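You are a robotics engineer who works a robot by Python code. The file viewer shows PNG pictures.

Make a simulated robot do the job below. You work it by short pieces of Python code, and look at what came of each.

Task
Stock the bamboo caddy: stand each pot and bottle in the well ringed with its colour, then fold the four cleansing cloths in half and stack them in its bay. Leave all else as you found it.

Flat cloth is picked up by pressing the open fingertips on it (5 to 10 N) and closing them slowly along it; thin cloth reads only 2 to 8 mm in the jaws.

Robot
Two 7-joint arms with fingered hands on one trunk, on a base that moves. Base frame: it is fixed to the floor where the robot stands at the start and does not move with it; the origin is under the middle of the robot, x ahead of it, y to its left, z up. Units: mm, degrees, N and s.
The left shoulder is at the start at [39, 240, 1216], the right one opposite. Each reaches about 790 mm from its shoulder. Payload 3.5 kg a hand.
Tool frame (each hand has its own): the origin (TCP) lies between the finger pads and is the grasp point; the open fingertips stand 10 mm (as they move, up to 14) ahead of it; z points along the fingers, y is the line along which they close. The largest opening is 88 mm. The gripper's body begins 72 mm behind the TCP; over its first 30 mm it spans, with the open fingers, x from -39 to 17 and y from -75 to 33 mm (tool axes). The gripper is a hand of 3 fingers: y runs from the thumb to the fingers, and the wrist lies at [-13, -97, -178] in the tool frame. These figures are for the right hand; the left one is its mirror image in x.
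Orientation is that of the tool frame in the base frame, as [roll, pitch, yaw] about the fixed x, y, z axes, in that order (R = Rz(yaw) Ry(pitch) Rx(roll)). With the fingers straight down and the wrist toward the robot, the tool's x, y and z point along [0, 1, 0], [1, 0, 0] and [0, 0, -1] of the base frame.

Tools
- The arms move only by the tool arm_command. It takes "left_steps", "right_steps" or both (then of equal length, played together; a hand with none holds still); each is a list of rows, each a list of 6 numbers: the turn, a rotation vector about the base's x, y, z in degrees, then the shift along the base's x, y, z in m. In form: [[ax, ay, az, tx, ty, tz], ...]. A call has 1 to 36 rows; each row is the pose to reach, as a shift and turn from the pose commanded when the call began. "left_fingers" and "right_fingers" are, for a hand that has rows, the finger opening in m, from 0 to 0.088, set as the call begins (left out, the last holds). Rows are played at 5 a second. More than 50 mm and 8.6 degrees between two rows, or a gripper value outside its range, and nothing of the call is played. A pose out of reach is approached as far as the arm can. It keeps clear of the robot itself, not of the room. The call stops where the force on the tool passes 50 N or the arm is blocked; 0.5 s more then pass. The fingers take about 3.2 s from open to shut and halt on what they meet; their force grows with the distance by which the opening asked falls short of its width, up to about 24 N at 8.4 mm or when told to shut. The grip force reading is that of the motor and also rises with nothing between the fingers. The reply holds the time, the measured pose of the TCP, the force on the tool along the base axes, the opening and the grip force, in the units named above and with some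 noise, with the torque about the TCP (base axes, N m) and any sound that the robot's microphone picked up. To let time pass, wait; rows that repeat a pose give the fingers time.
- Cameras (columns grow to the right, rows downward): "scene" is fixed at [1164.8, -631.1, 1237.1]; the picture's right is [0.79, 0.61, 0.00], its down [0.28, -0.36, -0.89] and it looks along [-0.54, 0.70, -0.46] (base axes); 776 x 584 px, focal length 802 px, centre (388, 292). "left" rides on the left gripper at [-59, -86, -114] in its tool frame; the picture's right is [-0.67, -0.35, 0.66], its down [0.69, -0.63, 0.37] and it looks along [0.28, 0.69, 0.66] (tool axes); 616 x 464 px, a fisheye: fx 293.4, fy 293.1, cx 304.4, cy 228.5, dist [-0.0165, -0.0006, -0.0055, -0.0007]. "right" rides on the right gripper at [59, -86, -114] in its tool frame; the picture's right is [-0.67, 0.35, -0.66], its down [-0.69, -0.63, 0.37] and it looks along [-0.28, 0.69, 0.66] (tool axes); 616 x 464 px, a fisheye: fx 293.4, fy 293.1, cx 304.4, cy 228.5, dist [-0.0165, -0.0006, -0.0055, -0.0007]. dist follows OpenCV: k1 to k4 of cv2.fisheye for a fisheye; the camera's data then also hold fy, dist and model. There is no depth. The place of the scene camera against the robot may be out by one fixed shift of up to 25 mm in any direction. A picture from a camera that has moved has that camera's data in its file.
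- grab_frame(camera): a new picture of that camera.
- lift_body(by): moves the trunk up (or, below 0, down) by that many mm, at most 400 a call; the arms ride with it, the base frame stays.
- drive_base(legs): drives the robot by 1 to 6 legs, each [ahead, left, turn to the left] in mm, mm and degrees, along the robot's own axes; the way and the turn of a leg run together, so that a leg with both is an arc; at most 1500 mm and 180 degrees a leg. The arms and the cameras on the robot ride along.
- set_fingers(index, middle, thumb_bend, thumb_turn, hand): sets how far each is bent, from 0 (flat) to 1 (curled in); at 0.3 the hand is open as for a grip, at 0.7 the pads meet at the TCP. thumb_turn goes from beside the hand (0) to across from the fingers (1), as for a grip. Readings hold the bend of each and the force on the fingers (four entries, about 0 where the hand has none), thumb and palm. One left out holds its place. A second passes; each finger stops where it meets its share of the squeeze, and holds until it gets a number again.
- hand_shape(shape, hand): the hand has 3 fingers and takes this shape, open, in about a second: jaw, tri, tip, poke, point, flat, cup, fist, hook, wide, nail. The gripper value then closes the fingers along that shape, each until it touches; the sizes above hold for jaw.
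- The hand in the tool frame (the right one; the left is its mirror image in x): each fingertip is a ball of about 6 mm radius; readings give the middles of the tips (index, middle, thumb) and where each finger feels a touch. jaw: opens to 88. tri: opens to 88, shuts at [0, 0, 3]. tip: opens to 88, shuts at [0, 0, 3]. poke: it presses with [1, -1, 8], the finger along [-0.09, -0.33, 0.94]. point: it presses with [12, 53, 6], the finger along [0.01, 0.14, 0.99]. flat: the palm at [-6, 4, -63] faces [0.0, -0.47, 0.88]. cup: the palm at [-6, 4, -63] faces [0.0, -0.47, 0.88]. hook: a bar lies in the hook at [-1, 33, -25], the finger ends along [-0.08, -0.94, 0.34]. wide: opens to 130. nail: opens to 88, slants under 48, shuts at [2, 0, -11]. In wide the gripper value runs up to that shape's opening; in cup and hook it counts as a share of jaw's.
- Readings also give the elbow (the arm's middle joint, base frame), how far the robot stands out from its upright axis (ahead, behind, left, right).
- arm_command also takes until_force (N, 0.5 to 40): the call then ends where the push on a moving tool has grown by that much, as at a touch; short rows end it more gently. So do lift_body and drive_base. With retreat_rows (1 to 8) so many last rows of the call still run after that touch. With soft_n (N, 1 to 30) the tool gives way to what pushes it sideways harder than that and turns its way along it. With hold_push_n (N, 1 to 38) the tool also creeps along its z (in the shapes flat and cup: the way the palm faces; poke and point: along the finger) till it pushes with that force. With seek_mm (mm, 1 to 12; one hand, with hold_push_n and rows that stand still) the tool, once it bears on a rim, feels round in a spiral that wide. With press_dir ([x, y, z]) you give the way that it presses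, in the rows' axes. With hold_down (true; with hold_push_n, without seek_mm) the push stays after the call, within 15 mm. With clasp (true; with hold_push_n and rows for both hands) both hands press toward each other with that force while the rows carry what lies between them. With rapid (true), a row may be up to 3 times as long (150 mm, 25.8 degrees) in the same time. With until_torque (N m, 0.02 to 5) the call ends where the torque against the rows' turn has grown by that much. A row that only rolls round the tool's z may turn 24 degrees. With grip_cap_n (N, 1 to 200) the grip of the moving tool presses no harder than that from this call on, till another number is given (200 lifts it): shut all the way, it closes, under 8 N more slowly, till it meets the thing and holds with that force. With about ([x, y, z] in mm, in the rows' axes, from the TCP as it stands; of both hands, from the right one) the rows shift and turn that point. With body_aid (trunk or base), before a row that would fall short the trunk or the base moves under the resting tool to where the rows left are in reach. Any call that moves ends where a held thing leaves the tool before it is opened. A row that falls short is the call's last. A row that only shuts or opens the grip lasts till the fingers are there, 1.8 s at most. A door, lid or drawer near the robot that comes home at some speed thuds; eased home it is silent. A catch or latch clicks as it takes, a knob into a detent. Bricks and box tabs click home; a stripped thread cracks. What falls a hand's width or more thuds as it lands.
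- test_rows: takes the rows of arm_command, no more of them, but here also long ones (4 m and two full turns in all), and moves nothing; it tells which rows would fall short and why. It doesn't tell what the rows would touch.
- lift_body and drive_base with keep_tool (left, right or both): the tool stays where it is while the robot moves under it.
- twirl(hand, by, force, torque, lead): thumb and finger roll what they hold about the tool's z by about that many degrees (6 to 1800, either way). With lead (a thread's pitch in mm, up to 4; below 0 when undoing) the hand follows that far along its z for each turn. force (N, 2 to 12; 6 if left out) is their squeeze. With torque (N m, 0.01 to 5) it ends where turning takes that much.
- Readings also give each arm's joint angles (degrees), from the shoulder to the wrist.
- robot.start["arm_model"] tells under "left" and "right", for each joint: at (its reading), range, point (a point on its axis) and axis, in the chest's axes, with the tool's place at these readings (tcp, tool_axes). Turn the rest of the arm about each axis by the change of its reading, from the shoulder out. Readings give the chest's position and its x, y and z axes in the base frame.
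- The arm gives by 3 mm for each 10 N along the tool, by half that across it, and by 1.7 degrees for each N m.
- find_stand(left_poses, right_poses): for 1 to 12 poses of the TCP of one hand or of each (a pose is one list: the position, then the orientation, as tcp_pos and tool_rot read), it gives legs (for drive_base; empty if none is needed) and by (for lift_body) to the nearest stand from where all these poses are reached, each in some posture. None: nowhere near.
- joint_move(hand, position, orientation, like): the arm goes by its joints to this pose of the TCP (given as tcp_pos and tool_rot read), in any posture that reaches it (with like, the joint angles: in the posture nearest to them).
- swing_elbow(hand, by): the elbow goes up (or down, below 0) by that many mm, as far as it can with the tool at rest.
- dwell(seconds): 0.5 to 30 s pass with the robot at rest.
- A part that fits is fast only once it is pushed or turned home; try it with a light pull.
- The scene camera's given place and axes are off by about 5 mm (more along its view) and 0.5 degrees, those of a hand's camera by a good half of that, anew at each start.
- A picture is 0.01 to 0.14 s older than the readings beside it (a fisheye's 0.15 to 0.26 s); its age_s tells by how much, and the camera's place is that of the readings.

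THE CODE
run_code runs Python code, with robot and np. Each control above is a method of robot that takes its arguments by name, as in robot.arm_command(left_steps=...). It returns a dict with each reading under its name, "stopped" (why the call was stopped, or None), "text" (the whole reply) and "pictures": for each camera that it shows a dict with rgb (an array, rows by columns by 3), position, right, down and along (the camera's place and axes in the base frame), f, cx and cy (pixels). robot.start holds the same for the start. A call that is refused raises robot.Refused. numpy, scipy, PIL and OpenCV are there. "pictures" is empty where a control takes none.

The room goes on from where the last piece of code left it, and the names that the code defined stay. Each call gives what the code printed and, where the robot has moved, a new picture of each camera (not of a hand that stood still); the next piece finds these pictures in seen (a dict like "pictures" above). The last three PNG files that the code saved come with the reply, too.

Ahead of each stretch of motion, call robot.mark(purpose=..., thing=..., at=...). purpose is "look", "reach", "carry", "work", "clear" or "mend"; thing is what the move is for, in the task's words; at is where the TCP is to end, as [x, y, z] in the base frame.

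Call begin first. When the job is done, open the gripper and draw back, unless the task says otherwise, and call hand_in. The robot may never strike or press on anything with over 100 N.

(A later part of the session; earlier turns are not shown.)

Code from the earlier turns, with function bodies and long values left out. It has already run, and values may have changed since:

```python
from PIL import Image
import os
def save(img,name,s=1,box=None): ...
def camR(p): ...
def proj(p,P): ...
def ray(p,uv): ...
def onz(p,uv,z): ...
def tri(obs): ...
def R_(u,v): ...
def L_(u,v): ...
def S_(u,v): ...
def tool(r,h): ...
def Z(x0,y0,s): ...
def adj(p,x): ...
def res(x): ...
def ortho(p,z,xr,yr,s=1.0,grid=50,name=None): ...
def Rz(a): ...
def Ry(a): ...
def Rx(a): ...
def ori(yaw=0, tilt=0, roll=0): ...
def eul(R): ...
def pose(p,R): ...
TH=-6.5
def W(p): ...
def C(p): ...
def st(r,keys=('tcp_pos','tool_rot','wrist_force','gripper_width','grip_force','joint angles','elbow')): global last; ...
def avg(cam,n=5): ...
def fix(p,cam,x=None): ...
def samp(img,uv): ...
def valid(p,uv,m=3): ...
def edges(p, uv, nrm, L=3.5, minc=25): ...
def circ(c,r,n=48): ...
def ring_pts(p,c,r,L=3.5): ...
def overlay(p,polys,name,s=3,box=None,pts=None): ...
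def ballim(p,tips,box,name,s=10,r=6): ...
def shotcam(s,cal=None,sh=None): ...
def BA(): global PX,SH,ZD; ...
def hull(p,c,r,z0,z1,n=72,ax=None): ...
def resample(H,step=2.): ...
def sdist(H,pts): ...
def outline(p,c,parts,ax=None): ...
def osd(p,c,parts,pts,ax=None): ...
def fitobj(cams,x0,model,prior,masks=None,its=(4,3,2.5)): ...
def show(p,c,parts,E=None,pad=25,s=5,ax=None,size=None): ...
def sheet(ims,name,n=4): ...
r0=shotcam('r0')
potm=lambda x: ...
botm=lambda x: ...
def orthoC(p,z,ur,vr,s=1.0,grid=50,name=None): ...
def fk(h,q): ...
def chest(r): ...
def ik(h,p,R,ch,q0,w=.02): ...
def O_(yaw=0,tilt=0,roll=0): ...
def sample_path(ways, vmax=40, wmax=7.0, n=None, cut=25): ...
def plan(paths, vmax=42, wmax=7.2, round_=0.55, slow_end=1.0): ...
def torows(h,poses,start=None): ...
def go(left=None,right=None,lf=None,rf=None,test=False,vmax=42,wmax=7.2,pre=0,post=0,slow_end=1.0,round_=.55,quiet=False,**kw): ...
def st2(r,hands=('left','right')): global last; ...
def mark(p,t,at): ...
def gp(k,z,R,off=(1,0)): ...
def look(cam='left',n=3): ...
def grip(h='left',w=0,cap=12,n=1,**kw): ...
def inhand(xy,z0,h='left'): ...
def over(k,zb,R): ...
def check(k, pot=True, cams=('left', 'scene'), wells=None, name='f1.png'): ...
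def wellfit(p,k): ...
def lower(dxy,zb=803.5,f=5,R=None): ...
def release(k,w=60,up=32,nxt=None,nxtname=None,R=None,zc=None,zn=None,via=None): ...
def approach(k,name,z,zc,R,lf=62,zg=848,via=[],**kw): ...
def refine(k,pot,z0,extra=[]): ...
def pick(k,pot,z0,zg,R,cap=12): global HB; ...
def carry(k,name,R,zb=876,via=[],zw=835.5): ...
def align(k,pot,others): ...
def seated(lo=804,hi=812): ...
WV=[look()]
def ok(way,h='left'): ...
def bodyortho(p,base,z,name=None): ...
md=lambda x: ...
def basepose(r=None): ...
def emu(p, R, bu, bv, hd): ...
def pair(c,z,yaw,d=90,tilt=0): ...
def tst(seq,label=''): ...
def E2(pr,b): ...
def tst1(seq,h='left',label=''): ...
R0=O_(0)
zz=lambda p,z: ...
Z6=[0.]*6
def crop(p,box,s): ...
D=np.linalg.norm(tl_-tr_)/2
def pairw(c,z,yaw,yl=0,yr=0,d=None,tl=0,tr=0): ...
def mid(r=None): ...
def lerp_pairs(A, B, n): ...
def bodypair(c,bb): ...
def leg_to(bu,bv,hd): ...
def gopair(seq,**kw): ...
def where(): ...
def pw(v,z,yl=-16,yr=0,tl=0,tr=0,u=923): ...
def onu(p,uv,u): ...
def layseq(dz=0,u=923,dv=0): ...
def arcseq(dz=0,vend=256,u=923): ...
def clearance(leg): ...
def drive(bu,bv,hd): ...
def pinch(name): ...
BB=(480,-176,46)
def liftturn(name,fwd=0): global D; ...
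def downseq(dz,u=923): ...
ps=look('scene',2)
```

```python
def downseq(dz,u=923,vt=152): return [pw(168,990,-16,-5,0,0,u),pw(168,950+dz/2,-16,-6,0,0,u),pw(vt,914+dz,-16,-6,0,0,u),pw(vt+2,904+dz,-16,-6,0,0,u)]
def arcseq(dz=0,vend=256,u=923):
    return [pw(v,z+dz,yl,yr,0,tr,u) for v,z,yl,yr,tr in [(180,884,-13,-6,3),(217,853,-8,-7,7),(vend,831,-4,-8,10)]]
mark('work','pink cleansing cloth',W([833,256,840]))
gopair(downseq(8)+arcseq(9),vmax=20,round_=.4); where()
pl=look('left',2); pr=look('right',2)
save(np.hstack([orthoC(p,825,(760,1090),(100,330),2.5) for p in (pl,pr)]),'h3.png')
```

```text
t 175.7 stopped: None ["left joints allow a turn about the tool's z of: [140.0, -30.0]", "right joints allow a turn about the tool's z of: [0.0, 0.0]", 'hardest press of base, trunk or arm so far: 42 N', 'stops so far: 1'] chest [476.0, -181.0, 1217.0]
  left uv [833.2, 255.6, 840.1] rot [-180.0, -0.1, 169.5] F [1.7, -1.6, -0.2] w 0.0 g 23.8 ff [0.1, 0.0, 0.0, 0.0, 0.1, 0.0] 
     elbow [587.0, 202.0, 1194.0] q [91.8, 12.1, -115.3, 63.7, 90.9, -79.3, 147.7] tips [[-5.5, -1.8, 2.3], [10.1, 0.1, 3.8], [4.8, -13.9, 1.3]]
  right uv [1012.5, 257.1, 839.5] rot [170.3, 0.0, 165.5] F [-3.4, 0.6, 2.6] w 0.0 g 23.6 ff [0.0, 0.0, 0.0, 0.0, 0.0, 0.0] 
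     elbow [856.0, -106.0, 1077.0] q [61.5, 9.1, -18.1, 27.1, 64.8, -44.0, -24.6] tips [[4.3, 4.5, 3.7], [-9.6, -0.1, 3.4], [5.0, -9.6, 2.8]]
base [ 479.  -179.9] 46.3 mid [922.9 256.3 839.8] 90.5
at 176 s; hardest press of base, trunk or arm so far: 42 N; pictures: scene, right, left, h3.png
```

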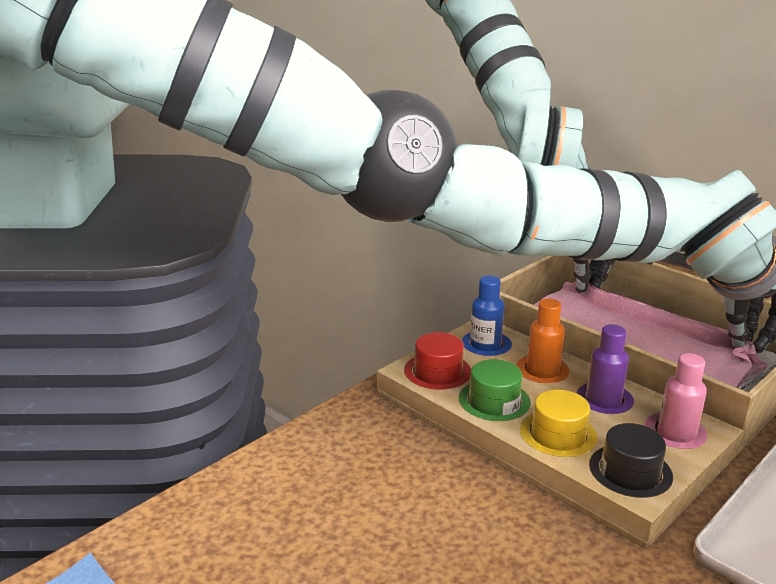

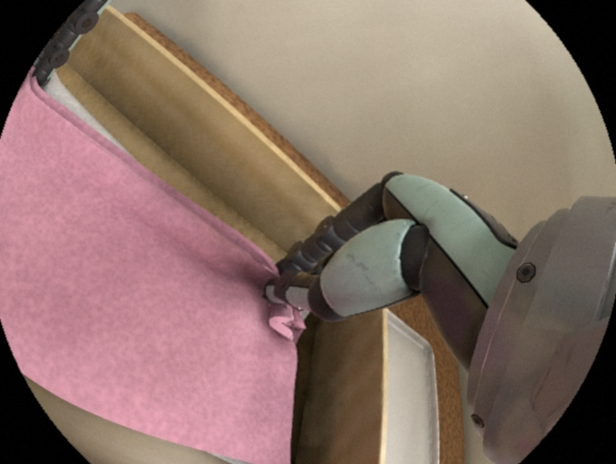

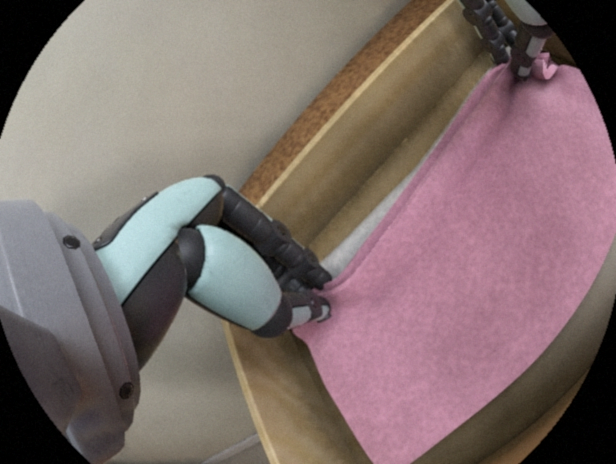

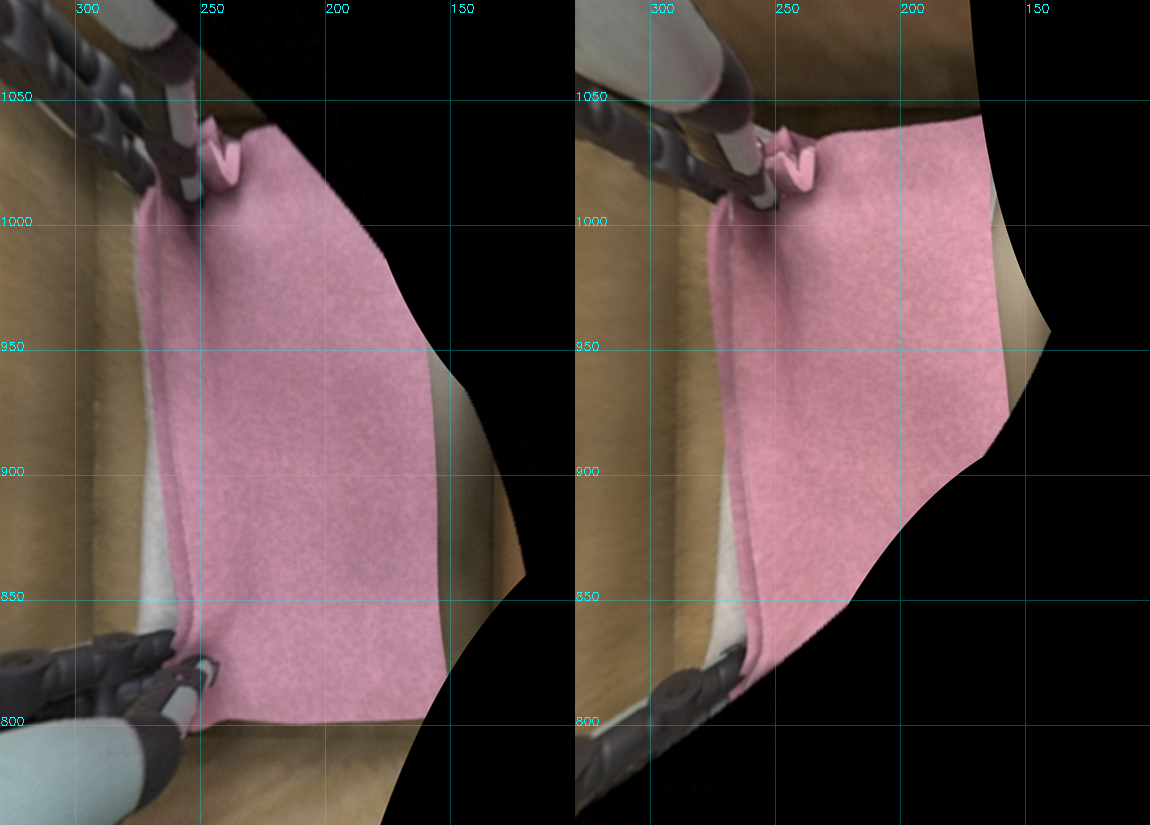

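```python
def letgo(name,zo=825):
    tl_,Rl_=tool(last,'left'); tr_,Rr_=tool(last,'right')
    mark('clear',name,W([838,215,945]))
    r=robot.arm_command(left_steps=[Z6],right_steps=[Z6],left_fingers=.03,right_fingers=.03); st2(r)
    wl=[(tl_+[0,0,40],Rl_),(W([838,215,945]),O_(68))]; wr=[(tr_+[0,0,40],Rr_),(W([1008,215,945]),O_(68))]
    go(left=wl,right=wr,vmax=35)
    ps=look('scene',2); pl=look('left',2); pr=look('right',2)
    save(np.hstack([orthoC(p,zo,(760,1090),(100,330),2.5) for p in (pl,pr)]),'h3.png'); save(crop(ps,(476,220,776,450),4),'h2.png')
letgo('pink cleansing cloth')
```

```text
t 177.8 stopped: None ["left joints allow a turn about the tool's z of: [140.0, -30.0]", "right joints allow a turn about the tool's z of: [0.0, 0.0]", 'hardest press of base, trunk or arm so far: 42 N', 'stops so far: 1'] chest [476.0, -180.0, 1217.0]
  left uv [832.9, 256.3, 839.7] rot [-180.0, -0.1, 169.4] F [-0.3, -1.4, -0.4] w 29.7 g 0.0 ff [0.1, 0.0, 0.0, 0.0, 0.1, 0.1] 
     elbow [587.0, 203.0, 1194.0] q [91.9, 12.2, -115.3, 63.9, 90.8, -79.3, 147.8] tips [[-4.4, 21.8, 2.7], [8.7, 20.7, 2.8], [-0.1, -21.7, 3.2]]
  right uv [1011.0, 257.1, 839.8] rot [170.3, 0.0, 165.5] F [-0.7, 2.0, 1.4] w 31.8 g 0.0 ff [0.0, 0.0, 0.1, 0.0, 0.1, 0.0] 
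     elbow [857.0, -109.0, 1073.0] q [60.6, 9.4, -18.5, 29.0, 63.9, -44.5, -22.8] tips [[5.4, 21.1, 3.6], [-8.8, 20.7, 2.5], [0.0, -21.6, 2.8]]
t 180.0 stopped: None ["left joints allow a turn about the tool's z of: [60.0, -50.0]", "right joints allow a turn about the tool's z of: [40.0, -50.0]", 'hardest press of base, trunk or arm so far: 42 N', 'stops so far: 1'] chest [476.0, -180.0, 1216.0]
  left uv [838.0, 215.3, 945.8] rot [180.0, 0.2, 151.7] F [-1.4, -0.1, -1.6] w 29.7 g 0.0 ff [0.0, 0.0, 0.0, 0.1, 0.0, 0.1] 
     elbow [567.0, 225.0, 1284.0] q [105.5, 22.8, -110.7, 87.1, 89.3, -79.2, 141.6] tips [[-4.4, 21.8, 2.7], [8.7, 20.7, 2.8], [-0.2, -20.9, 3.1]]
  right uv [1007.9, 215.5, 945.0] rot [179.8, 0.0, 151.4] F [1.0, 1.1, 1.7] w 31.5 g 0.0 ff [0.0, 0.0, 0.0, 0.0, 0.0, 0.0] 
     elbow [882.0, -145.0, 1061.0] q [56.1, 16.6, -19.1, 65.0, 53.9, -83.8, 29.2] tips [[4.9, 21.8, 2.4], [-8.8, 20.7, 2.5], [0.0, -21.6, 2.8]]
at 180 s; hardest press of base, trunk or arm so far: 42 N; pictures: scene, right, left, h3.png, h2.png
```

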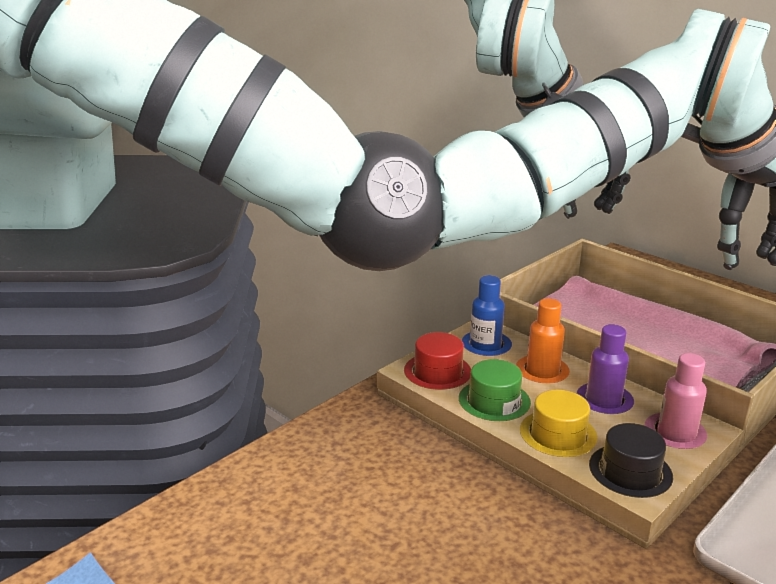

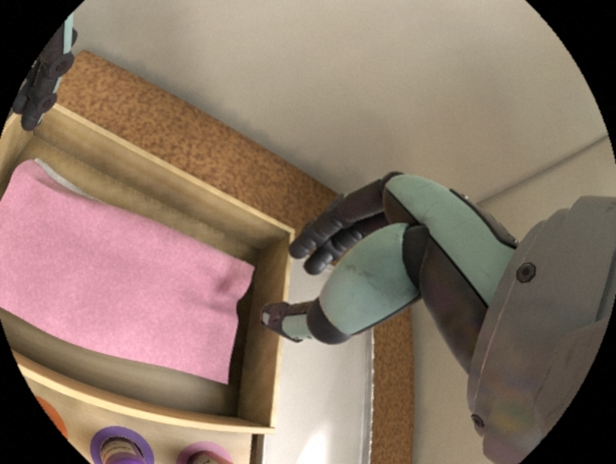

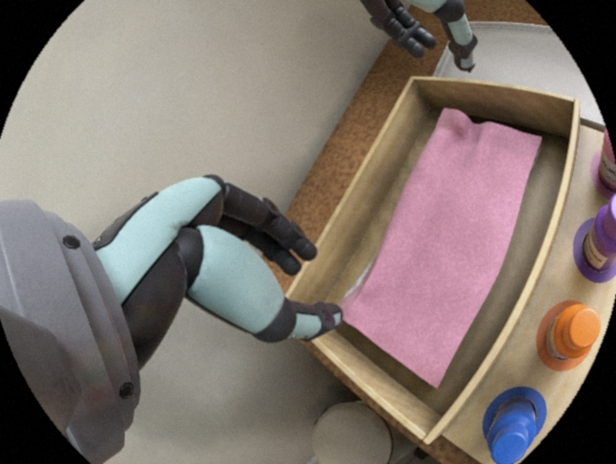

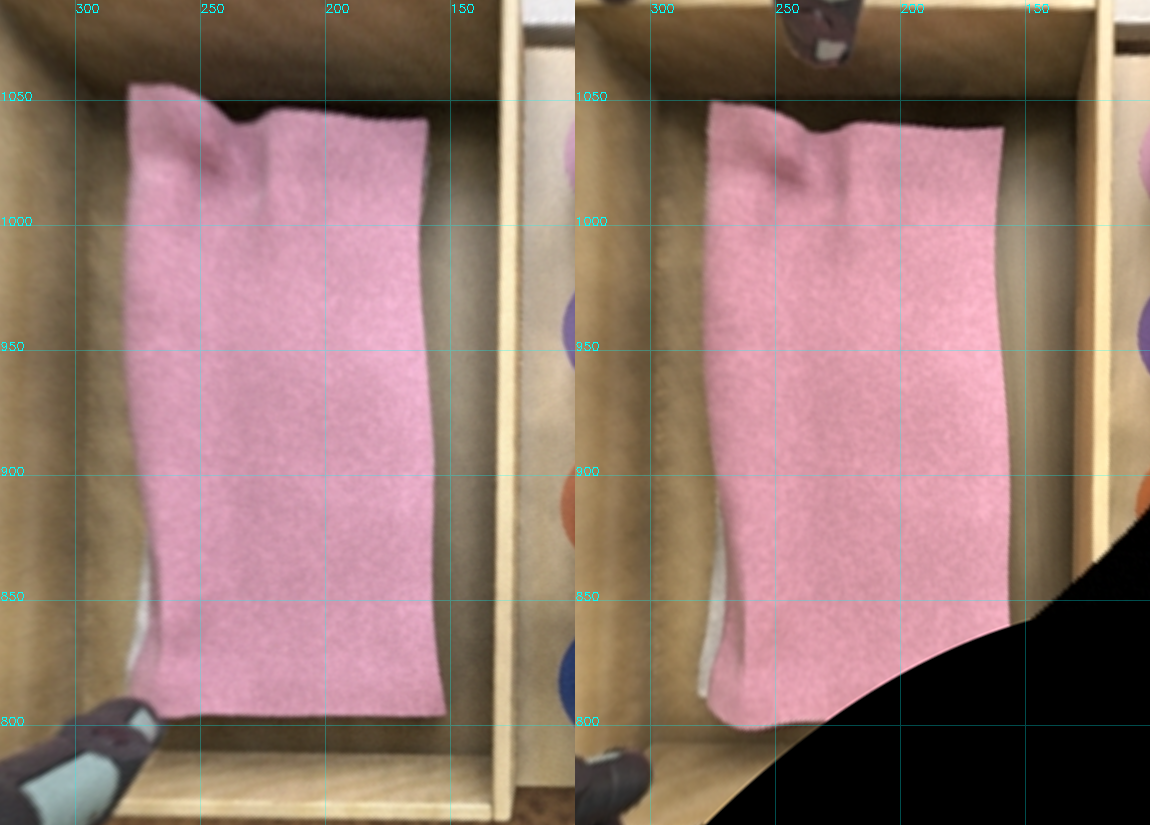

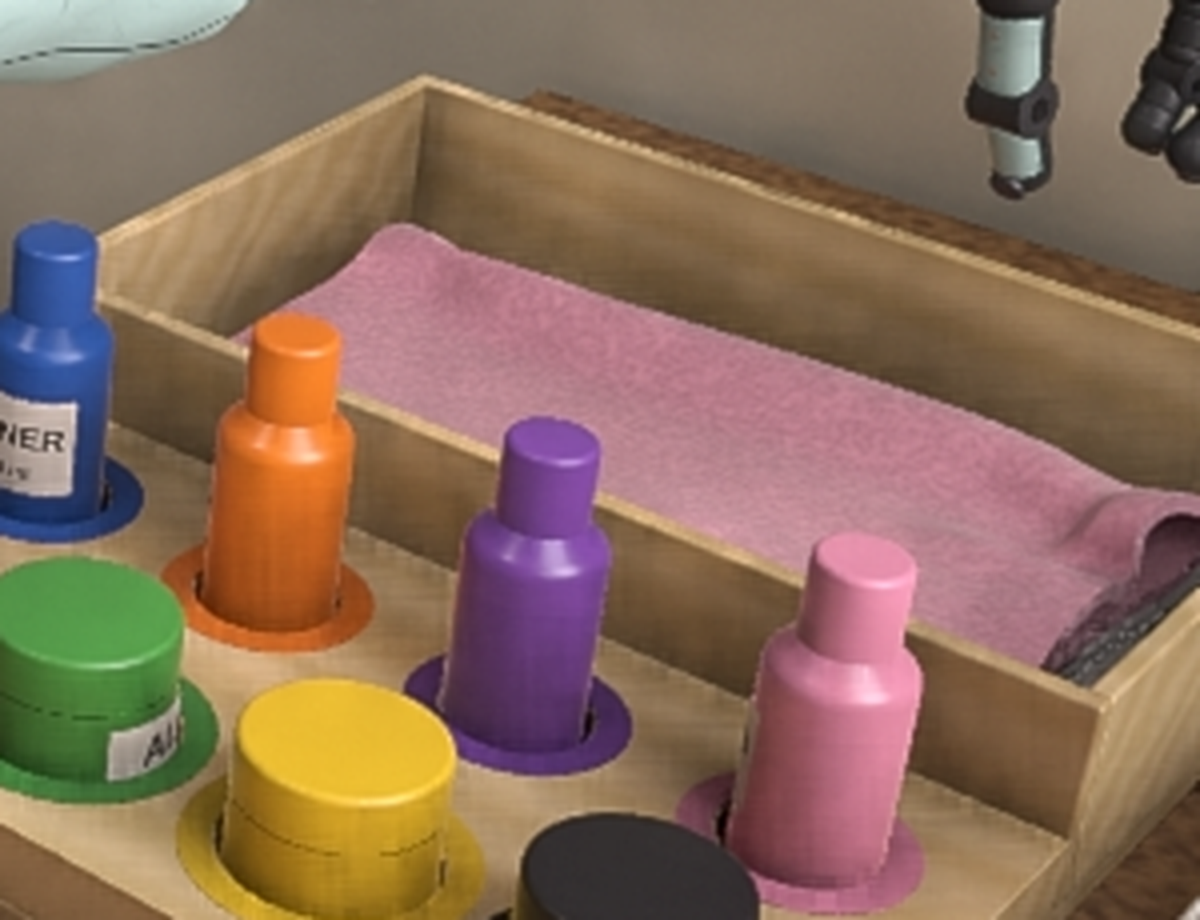

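```python
from scipy.ndimage import gaussian_filter
def heightmap(ps_,zs=np.arange(806,880,1.5),sig=9):
    sc_=[]
    for z in zs:
        ims=[orthoC(p,z,(780,1070),(125,310),1,grid=0).astype(float).mean(2) for p in ps_]
        hp=[gaussian_filter(i,.8)-gaussian_filter(i,3.5) for i in ims]
        hp=[np.tanh(h/2.5) for h in hp]
        s=0
        for i in range(len(hp)):
            for j in range(i):
                s=s+gaussian_filter(hp[i]*hp[j],sig)/np.sqrt(gaussian_filter(hp[i]**2,sig)*gaussian_filter(hp[j]**2,sig)+1e-6)
        sc_.append(s)
    sc_=np.array(sc_); H=zs[sc_.argmax(0)]; Q=sc_.max(0)
    print('   v:',list(range(270,160,-15)))
    for u in range(1030,800,-22): print(u,[f'{H[1070-u,310-v]:.0f}'+('' if Q[1070-u,310-v]>.45 else '?') for v in range(270,160,-15)])
pl=look('left',8); pr=look('right',8)
heightmap([pl,pr])
```

```text
v: [270, 255, 240, 225, 210, 195, 180, 165]
1030 ['836', '845', '854', '838', '840', '844', '838', '827']
1008 ['833', '838', '834', '833', '836', '834', '833', '824']
986 ['834', '840', '833', '833', '833', '833', '833', '826']
964 ['838', '840', '833', '832', '832', '832', '833', '827']
942 ['836', '840', '833', '832', '832', '833', '833', '828']
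920 ['830', '838', '832', '830', '832', '832', '833', '828']
898 ['828', '839', '833', '830', '830', '830', '832', '828']
876 ['827?', '838', '833', '830', '830', '830', '832', '830']
854 ['827', '836', '836', '830', '830', '830', '830', '830']
832 ['827?', '838', '834', '830', '830', '828?', '832?', '806?']
810 ['842?', '839?', '838', '834', '846?', '851?', '868?', '872?']
at 180 s; hardest press of base, trunk or arm so far: 42 N; pictures: none, as the robot has not moved
```

```python
save(np.hstack([orthoC(r0,0,(200,1200),(-1400,-100),.6,100),orthoC(r0,790,(500,1000),(-1000,-350),1.2,50)]),'h3.png')
save(np.hstack([crop(r0,(280,270,500,464),3.5),np.array(Image.fromarray(WV[2]['rgb']).crop((460,0,616,194)).resize((546,679),Image.LANCZOS))]),'h2.png')
print(*[np.round(v) for v in tri([(r0,(372,428)),(WV[2],(562,83))])])
print(os.listdir('pics')[-5:],len(os.listdir('pics')))
```

```text
[  656. -1100.   221.] [105. 105.]
['019_scene.png', '120_left.json', '279_left.json', '445_scene.png', '238_right.png'] 804
at 180 s; hardest press of base, trunk or arm so far: 42 N; pictures: h3.png, h2.png
```

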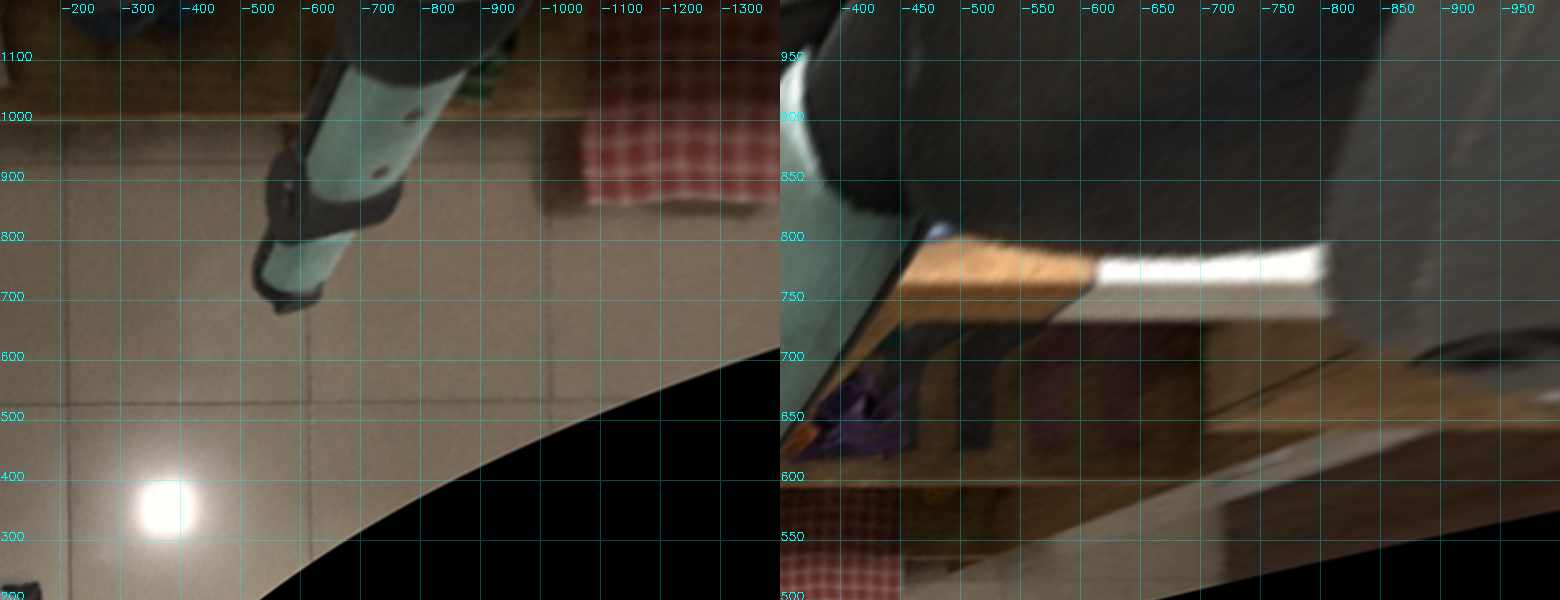

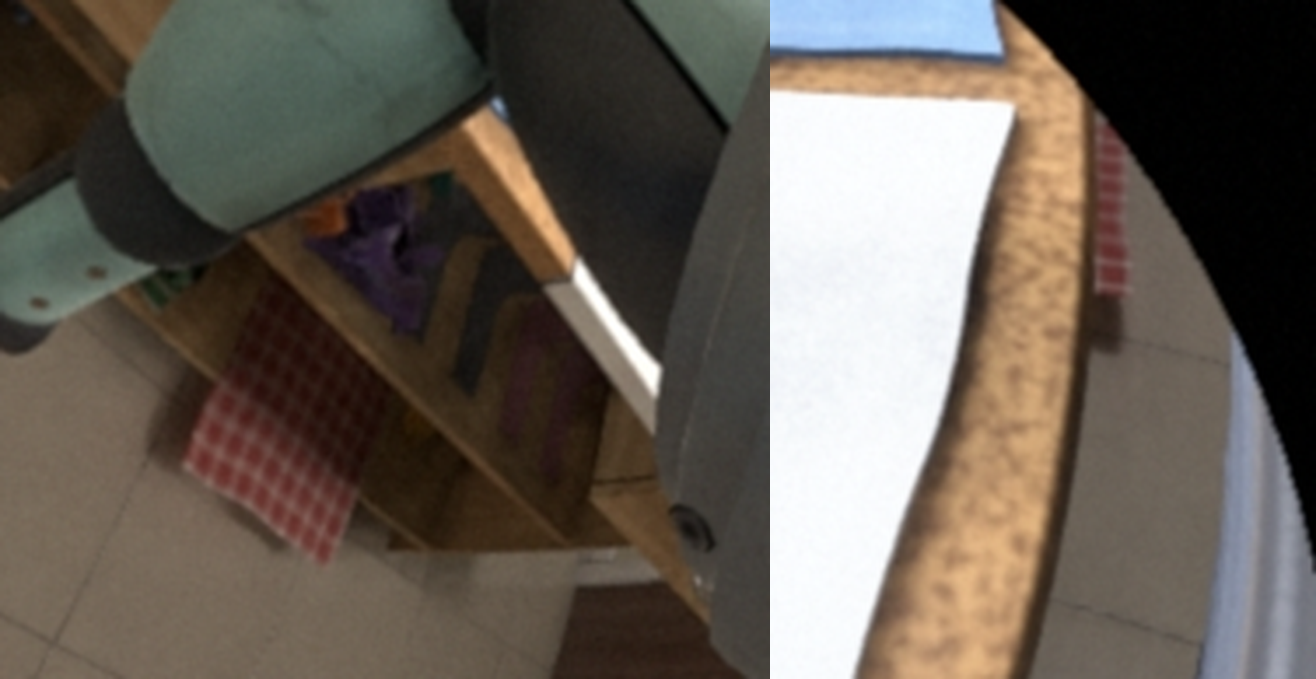

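```python
mark('reach','grey cleansing cloth',W([1171,-353,812]))
leg=leg_to(525,-449,0); print(leg,clearance(leg))
drive(525,-449,0)
pl=look('left',3); pr=look('right',3)
save(np.hstack([orthoC(p,805,(740,1320),(-620,-290),1.7) for p in (pl,pr)]),'h3.png')
```

```text
[-65.3, -272.8, -46.3] [ 0. 28.]
leg [-65.3, -272.8, -46.3] clear (handle line, pedal) [ 0. 28.]
Traceback (most recent call last):
  File "code67", line 4, in <module>
    drive(525,-449,0)
    ~~~~~^^^^^^^^^^^^
  File "code58", line 14, in drive
    leg=leg_to(bu,bv,hd); cl=clearance(leg); print('leg',leg,'clear (handle line, pedal)',cl); assert cl[0]>=12 and cl[1]>=12
                                                                                                      ^^^^^^^^^^^^^^^^^^^^^^^
AssertionError
at 180 s; hardest press of base, trunk or arm so far: 42 N; pictures: none, as the robot has not moved
```

```python
def legs_to(pts):
    b,h=basepose(); legs=[]; out=[]
    def box(a,w,M,c):
        t=np.linspace(-1,1,41); return np.concatenate([np.c_[a*t,w+0*t,0*t],np.c_[a*t,-w+0*t,0*t],np.c_[a+0*t,w*t,0*t],np.c_[-a+0*t,w*t,0*t]])@M.T+c
    def dist(P,lo,hi): return np.linalg.norm(np.maximum(0,np.maximum(np.array(lo)-P[:,:2],P[:,:2]-np.array(hi))),axis=1).min()
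    for bu,bv,hd in pts:
        th=hd+TH-h; v=Rz(-th/2)@((W([bu,bv,0])-b)@Rz(h))/np.sinc(np.radians(th)/2/np.pi)
        legs.append([round(float(v[0]),1),round(float(v[1]),1),round(float(th),1)])
        for s in np.linspace(0,1,21):
            d=Rz(h+th*s/2)@(v*s)*np.sinc(np.radians(th*s)/2/np.pi); c=C(b+d); M=Rz(h+th*s-TH)
            out.append((dist(box(167,155,M,c),(733,-2000),(800,500)),dist(box(230,205,M,c),(375,153),(478,400))))
        b=W([bu,bv,0]); h=hd+TH
    return legs,np.round(np.min(out,0))
def drive2(pts):
    legs,cl=legs_to(pts); print(legs,'clear',cl); assert cl[0]>=15 and cl[1]>=12
    r=robot.drive_base(legs=legs); st2(r); where(); assert r['stopped'] is None
for p in [(470,-330,0),(480,-330,5),(460,-360,0),(490,-300,0)]: print(p,legs_to([p,(525,-449,0)]))
drive2([(470,-330,0),(525,-449,0)])
pl=look('left',3); pr=look('right',3)
save(np.hstack([orthoC(p,805,(740,1320),(-620,-290),1.7) for p in (pl,pr)]),'h3.png')
```

```text
(470, -330, 0) ([[-69.2, -138.2, -46.3], [55.0, -119.0, 0.0]], array([19., 28.]))
(480, -330, 5) ([[-65.5, -138.7, -41.3], [39.8, -120.9, -5.0]], array([17., 28.]))
(460, -360, 0) ([[-90.8, -162.5, -46.3], [65.0, -89.0, 0.0]], array([19., 28.]))
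(490, -300, 0) ([[-38.2, -117.9, -46.3], [35.0, -149.0, 0.0]], array([16., 28.]))
[[-69.2, -138.2, -46.3], [55.0, -119.0, 0.0]] clear [19. 28.]
t 184.0 stopped: None ['hardest press of base, trunk or arm so far: 42 N', 'stops so far: 1'] chest [521.0, -446.0, 1216.0]
  left uv [1055.8, -435.2, 945.2] rot [180.0, 0.1, 105.2] F [-1.6, -0.2, -1.7] w 29.7 g 0.1 ff [0.0, 0.1, 0.0, 0.1, 0.0, 0.0] 
     elbow [876.0, -232.0, 1284.0] q [105.5, 22.8, -110.8, 87.3, 89.2, -79.2, 141.8] tips [[-4.4, 21.8, 2.7], [8.7, 20.7, 2.8], [-0.2, -20.9, 3.1]]
  right uv [1173.7, -558.1, 944.8] rot [179.7, 0.0, 105.0] F [-0.2, 0.5, 0.5] w 31.5 g 0.1 ff [0.0, 0.0, 0.1, 0.1, 0.1, 0.0] 
     elbow [826.0, -715.0, 1061.0] q [56.1, 16.6, -19.1, 65.1, 53.8, -83.8, 29.2] tips [[4.9, 21.8, 2.4], [-8.8, 20.7, 2.5], [0.0, -21.6, 2.8]]
base [ 524.1 -442.1] -0.4 mid [1114.8 -496.6  945. ] 43.8
at 184 s; hardest press of base, trunk or arm so far: 42 N; pictures: scene, right, left, h3.png
```

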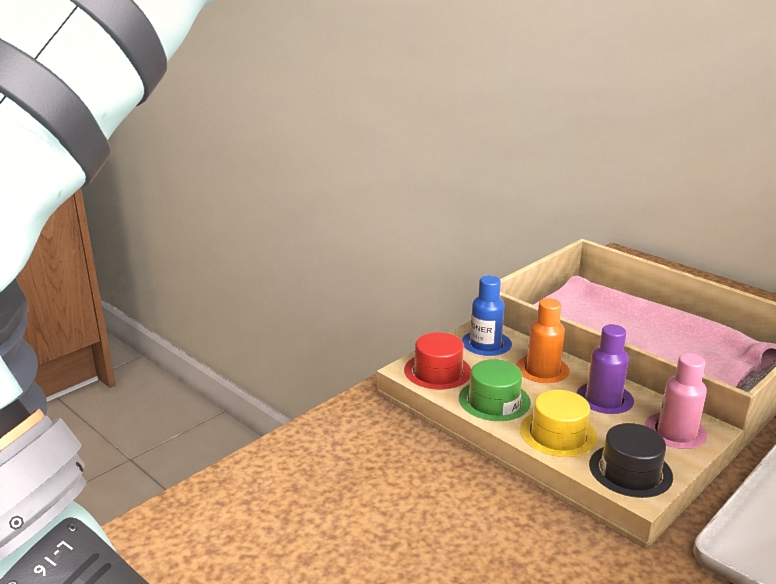

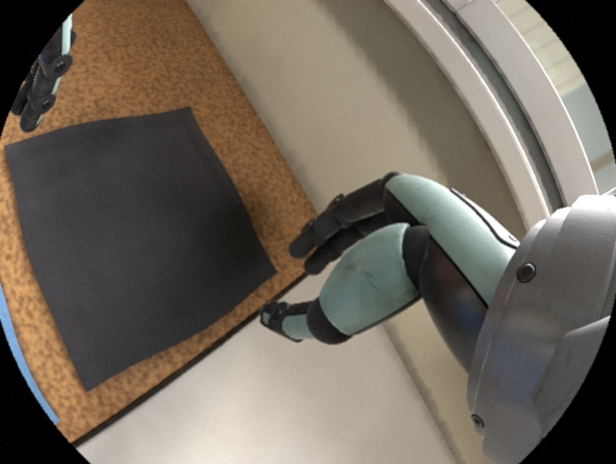

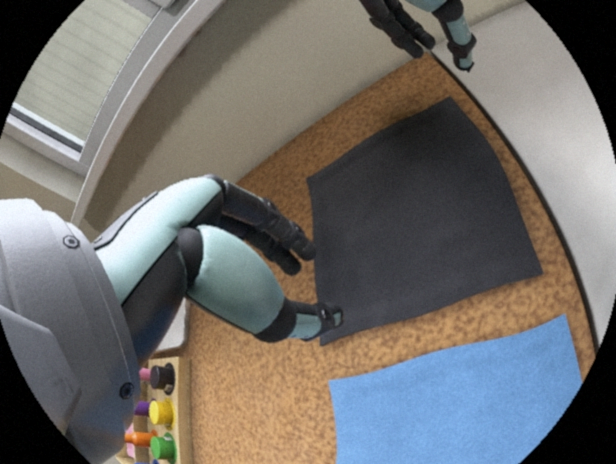

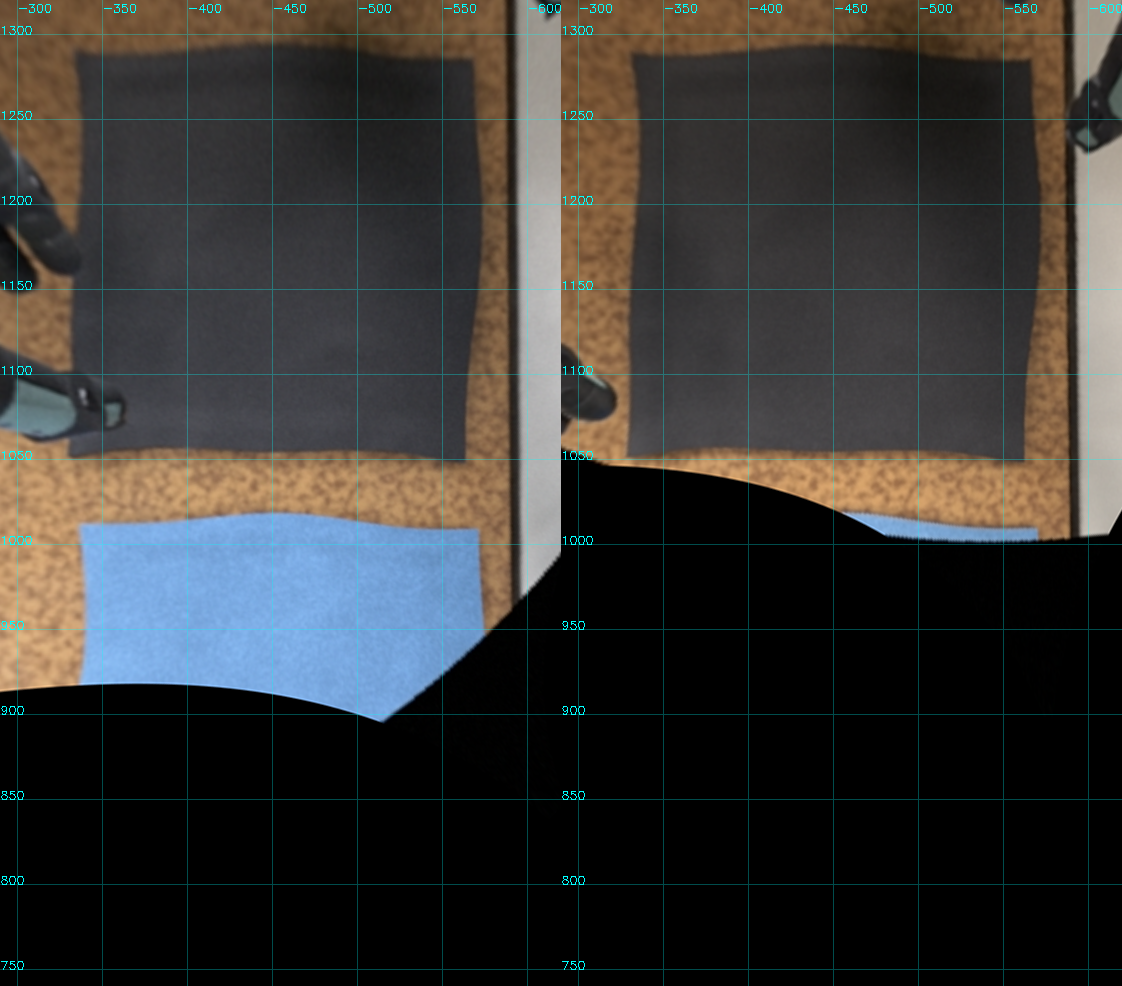

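```python
Lp=W([1170.5,-355,0]); Rp=W([1167,-548,0])
wl=[(zz(Lp,865),R0),(zz(Lp,820),R0)]; wr=[(zz(Rp,865),R0),(zz(Rp,820),R0)]
tx=robot.test_rows(left_steps=torows('left',wl+[(zz(Lp,808),R0)]),right_steps=torows('right',wr+[(zz(Rp,808),R0)]))['text']; print(tx); assert 'every row' in tx
mark('reach','grey cleansing cloth',zz(Lp,812))
go(left=wl,right=wr,lf=42,rf=42,slow_end=1.5,post=1,vmax=35)
pinch('grey cleansing cloth')
```

```text
every row is in reach
left fingertips at the last pose, as now bent (base frame): [[1143.0, -492.0, 805.0], [1145.0, -478.0, 805.0], [1102.0, -482.0, 805.0]]
right fingertips at the last pose, as now bent (base frame): [[1119.0, -674.0, 805.0], [1117.0, -688.0, 805.0], [1076.0, -674.0, 806.0]]
t 186.8 stopped: None ["left joints allow a turn about the tool's z of: [10.0, -30.0]", "right joints allow a turn about the tool's z of: [40.0, -50.0]", 'hardest press of base, trunk or arm so far: 42 N', 'stops so far: 1'] chest [520.0, -445.0, 1216.0]
  left uv [1170.5, -353.9, 819.9] rot [-179.8, 0.1, 83.4] F [-1.2, -0.1, -0.3] w 39.9 g 0.0 ff [0.0, 0.0, 0.1, 0.0, 0.0, 0.0] 
     elbow [871.0, -203.0, 1155.0] q [81.6, 20.9, -108.0, 48.6, 73.0, -39.8, 83.9] tips [[-4.3, 26.5, 3.1], [8.7, 27.3, 2.8], [0.7, -26.5, 3.8]]
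  right uv [1166.8, -547.9, 820.5] rot [180.0, 0.1, 83.5] F [0.6, 0.9, 0.3] w 41.1 g 0.1 ff [0.0, 0.0, 0.0, 0.1, 0.1, 0.0] 
     elbow [809.0, -684.0, 1034.0] q [52.4, 10.4, -29.6, 50.6, 30.1, -66.2, 53.4] tips [[4.2, 25.7, 3.1], [-9.3, 27.2, 3.4], [0.4, -27.4, 2.1]]
t 188.3 stopped: None ["left joints allow a turn about the tool's z of: [10.0, -30.0]", "right joints allow a turn about the tool's z of: [30.0, -40.0]", 'hardest press of base, trunk or arm so far: 42 N', 'stops so far: 1'] chest [518.0, -445.0, 1216.0]
  left uv [1171.3, -353.4, 811.8] rot [179.9, 0.1, 83.5] F [-0.6, 1.6, 5.2] w 42.0 g 0.0 ff [0.0, 0.0, 0.0, 0.0, 0.1, 0.0] 
     elbow [868.0, -209.0, 1145.0] q [80.1, 19.2, -107.7, 45.2, 73.0, -38.7, 82.1] tips [[-4.3, 26.5, 3.1], [8.7, 27.3, 2.8], [-0.2, -28.2, 2.3]]
  right uv [1167.1, -548.3, 812.5] rot [179.8, 0.2, 83.5] F [2.1, 0.3, 6.0] w 41.4 g 0.0 ff [0.0, 0.1, 0.0, 0.0, 0.1, 0.1] 
     elbow [810.0, -681.0, 1036.0] q [52.9, 9.8, -30.2, 47.7, 29.3, -63.4, 52.7] tips [[4.3, 27.0, 4.3], [-9.3, 27.2, 3.4], [0.4, -27.4, 2.1]]
t 191.6 stopped: None ["left joints allow a turn about the tool's z of: [10.0, -30.0]", "right joints allow a turn about the tool's z of: [30.0, -40.0]", 'hardest press of base, trunk or arm so far: 42 N', 'stops so far: 1'] chest [517.0, -444.0, 1216.0]
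  left uv [1170.5, -353.2, 811.8] rot [179.9, 0.1, 83.5] F [-1.6, 1.2, 7.5] w 3.9 g 24.4 ff [0.0, 0.0, 0.0, 0.0, 0.0, 0.0] 
     elbow [868.0, -209.0, 1145.0] q [80.0, 19.2, -107.5, 45.1, 73.1, -38.8, 81.8] tips [[-5.0, 5.9, 2.1], [4.9, 5.3, 3.4], [-0.6, -10.6, 1.9]]
  right uv [1166.7, -547.6, 812.7] rot [179.9, 0.1, 83.5] F [1.1, 1.9, 7.6] w 0.0 g 24.1 ff [0.1, 0.0, 0.0, 0.1, 0.0, 0.0] 
     elbow [810.0, -680.0, 1036.0] q [53.0, 9.7, -30.1, 47.4, 29.4, -63.2, 52.6] tips [[5.1, 3.6, 2.8], [-9.3, 1.7, 3.2], [0.0, -11.7, 1.7]]
at 192 s; hardest press of base, trunk or arm so far: 42 N; pictures: scene, right, left, h3.png
```

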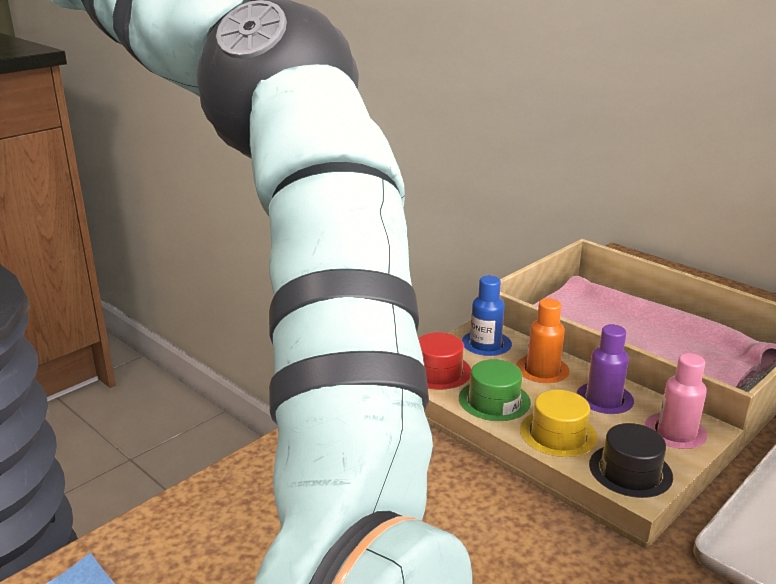

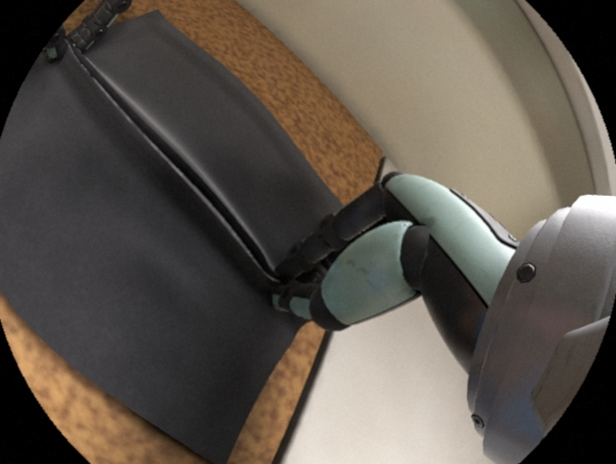

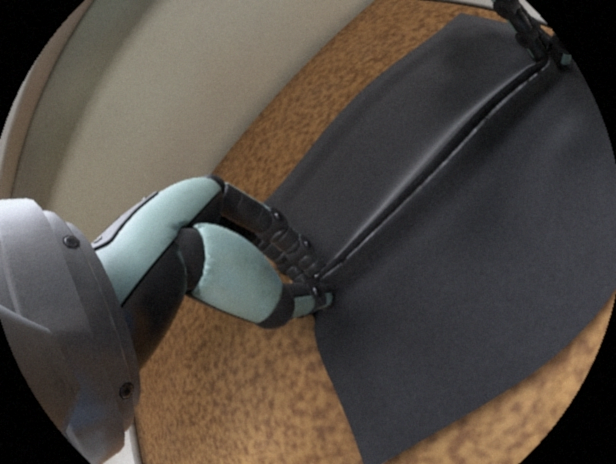

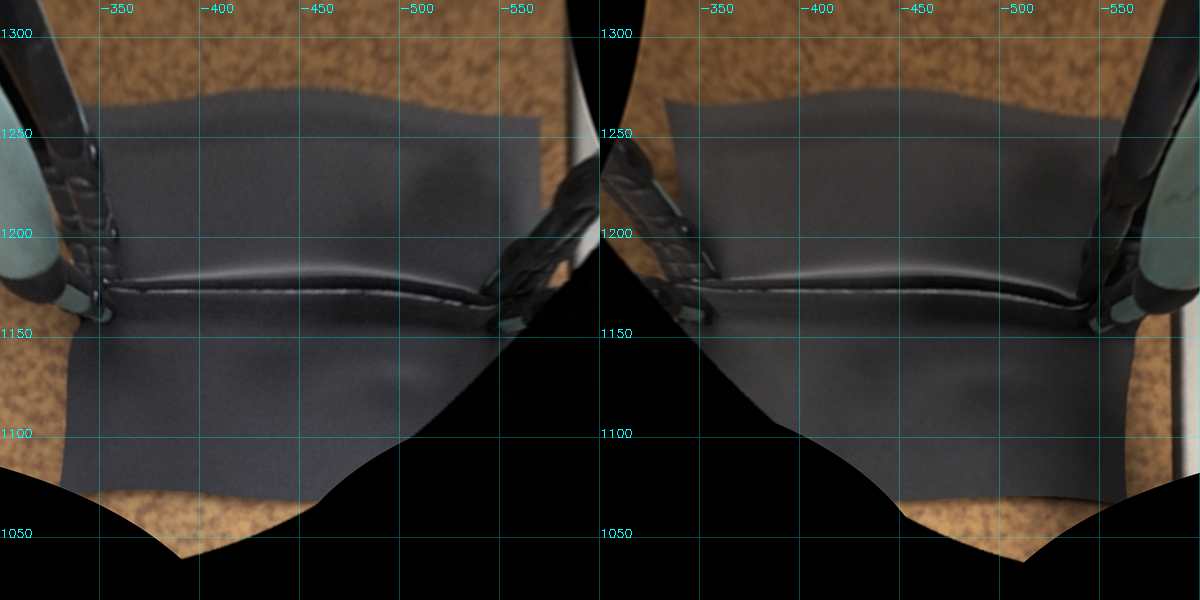

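```python
def liftturn(name,fwd=0):
    global D
    tl_,Rl_=tool(last,'left'); tr_,Rr_=tool(last,'right'); D=np.linalg.norm(tl_-tr_)/2-.5
    m,y=mid(); c,dy=bodypair((923,155),BB)
    A=(m[0]+fwd,m[1],925,y,0,0)
    seq=[pairw(m,870,y),pairw(A[:2],925,y)]+lerp_pairs(A,(*c,1019,90+dy,-16,-4),4)
    tx=robot.test_rows(left_steps=torows('left',[s[0] for s in seq]),right_steps=torows('right',[s[1] for s in seq]))['text']; print(tx.split('\n')[0]); assert 'every row' in tx
    mark('work',name,seq[-1][0][0])
    gopair(seq,vmax=27,wmax=6); where()
liftturn('grey cleansing cloth',-10)
for p in [(470,-330,0),(475,-330,10),(480,-350,0)]: print(p,legs_to([p,BB]))
```

```text
every row is in reach
t 194.9 stopped: None ["left joints allow a turn about the tool's z of: [190.0, -40.0]", "right joints allow a turn about the tool's z of: [80.0, -50.0]", 'hardest press of base, trunk or arm so far: 42 N', 'stops so far: 1'] chest [520.0, -446.0, 1216.0]
  left uv [1001.9, -464.8, 1015.8] rot [-180.0, 0.0, 111.1] F [0.2, -1.0, -1.4] w 0.0 g 23.6 ff [0.1, 0.0, 0.1, 0.0, 0.0, 0.0] 
     elbow [857.0, -257.0, 1345.0] q [117.4, 21.7, -107.8, 95.6, 105.5, -89.6, 153.9] tips [[-5.5, 5.3, 3.1], [10.9, 2.0, 4.1], [-0.2, -9.4, 2.5]]
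  right uv [1136.2, -604.7, 1015.3] rot [-179.9, 0.0, 123.3] F [-0.1, 2.7, 0.4] w 0.0 g 23.8 ff [0.1, 0.0, 0.0, 0.0, 0.0, 0.1] 
     elbow [823.0, -765.0, 1074.0] q [55.2, 25.9, -12.7, 77.1, 78.9, -101.3, 17.8] tips [[6.4, 2.9, 3.7], [-9.5, 1.1, 2.5], [1.7, -9.9, 2.5]]
base [ 524.  -441.8] -0.3 mid [1069.  -534.7 1015.5] 43.8
(470, -330, 0) ([[-54.3, 111.7, 0.3], [71.3, 141.6, 46.0]], array([18., 26.]))
(475, -330, 10) ([[-39.4, 115.7, 10.3], [78.0, 135.9, 36.0]], array([18., 26.]))
(480, -350, 0) ([[-44.2, 91.7, 0.3], [69.8, 164.6, 46.0]], array([14., 26.]))
at 195 s; hardest press of base, trunk or arm so far: 42 N; pictures: scene, right, left
```

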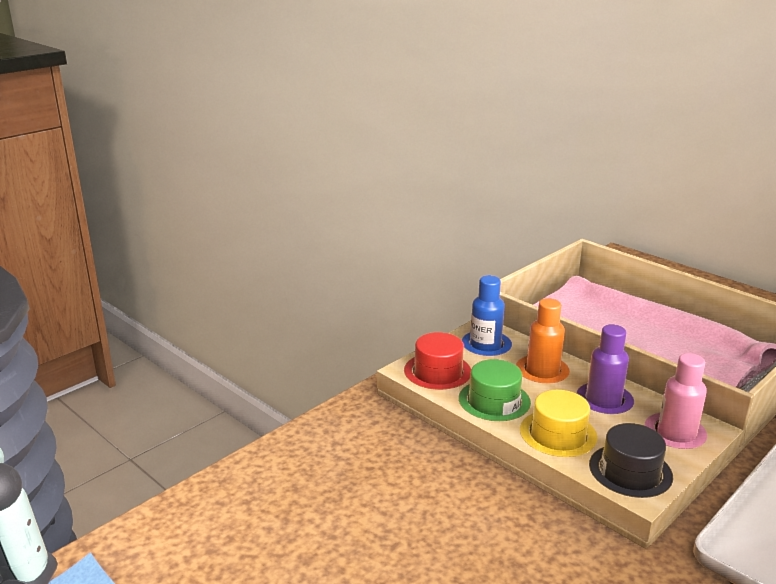

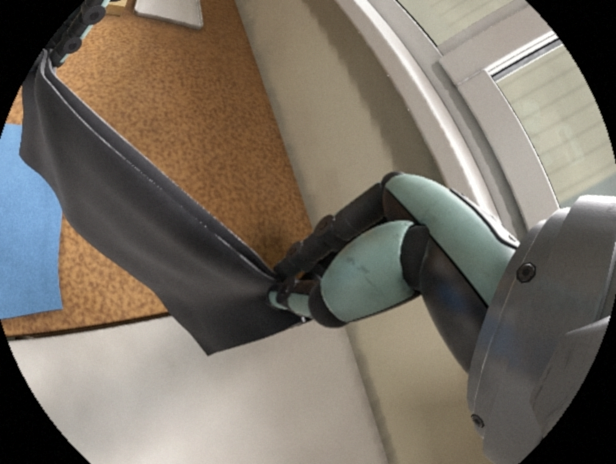

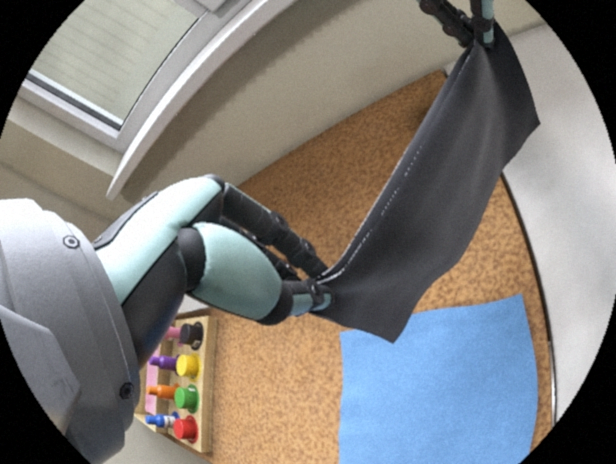

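```python
pl=look('left',2); BLUEV=pl
mark('carry','grey cleansing cloth',W([827,257,852]))
drive2([(466,-330,0),(479,-178,46)])
def arcseq(dz=0,vend=256,u=923,tr_=12):
    return [pw(v,z+dz,yl,yr,0,tr,u) for v,z,yl,yr,tr in [(180,884,-13,-6,tr_*.3),(217,853,-8,-7,tr_*.7),(vend,831,-4,-8,tr_)]]
gopair(downseq(18,921)+arcseq(20,257,921,10),test=True,vmax=20);
ps=look('scene',2); save(crop(ps,(440,150,776,450),3),'h2.png')
```

```text
[[-58.3, 111.7, 0.3], [73.3, 138.5, 46.0]] clear [20. 27.]
t 199.8 stopped: None ['hardest press of base, trunk or arm so far: 42 N', 'stops so far: 1'] chest [475.0, -184.0, 1216.0]
  left uv [823.8, 149.8, 1015.5] rot [-179.9, 0.0, 157.1] F [0.5, -1.4, -1.2] w 0.0 g 23.9 ff [0.0, 0.1, 0.0, 0.0, 0.0, 0.1] 
     elbow [573.0, 189.0, 1345.0] q [117.3, 21.8, -107.8, 95.4, 105.5, -89.6, 153.7] tips [[-5.1, 4.7, 2.1], [10.2, 3.3, 3.9], [1.9, -9.0, 2.7]]
  right uv [1017.5, 149.2, 1015.4] rot [-179.9, -0.1, 169.3] F [-2.0, 0.0, 0.4] w 0.0 g 24.0 ff [0.1, 0.1, 0.0, 0.0, 0.0, 0.0] 
     elbow [915.0, -189.0, 1074.0] q [55.2, 25.9, -12.7, 76.9, 78.9, -101.2, 17.7] tips [[6.3, 4.5, 4.0], [-9.1, 0.3, 2.1], [4.1, -9.9, 2.7]]
base [ 482.2 -182.8] 45.9 mid [ 920.7  149.5 1015.4] 89.8
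13 rows: every row is in reach
left fingertips at the last pose, as now bent (base frame): [[853.0, 165.0, 849.0], [838.0, 167.0, 847.0], [844.0, 153.0, 848.0]]
right fingertips at the last pose, as now bent (base frame): [[1035.0, 146.0, 848.0], [1048.0, 138.0, 849.0], [1033.0, 132.0, 846.0]]
at 200 s; hardest press of base, trunk or arm so far: 42 N; pictures: scene, right, left, h2.png
```

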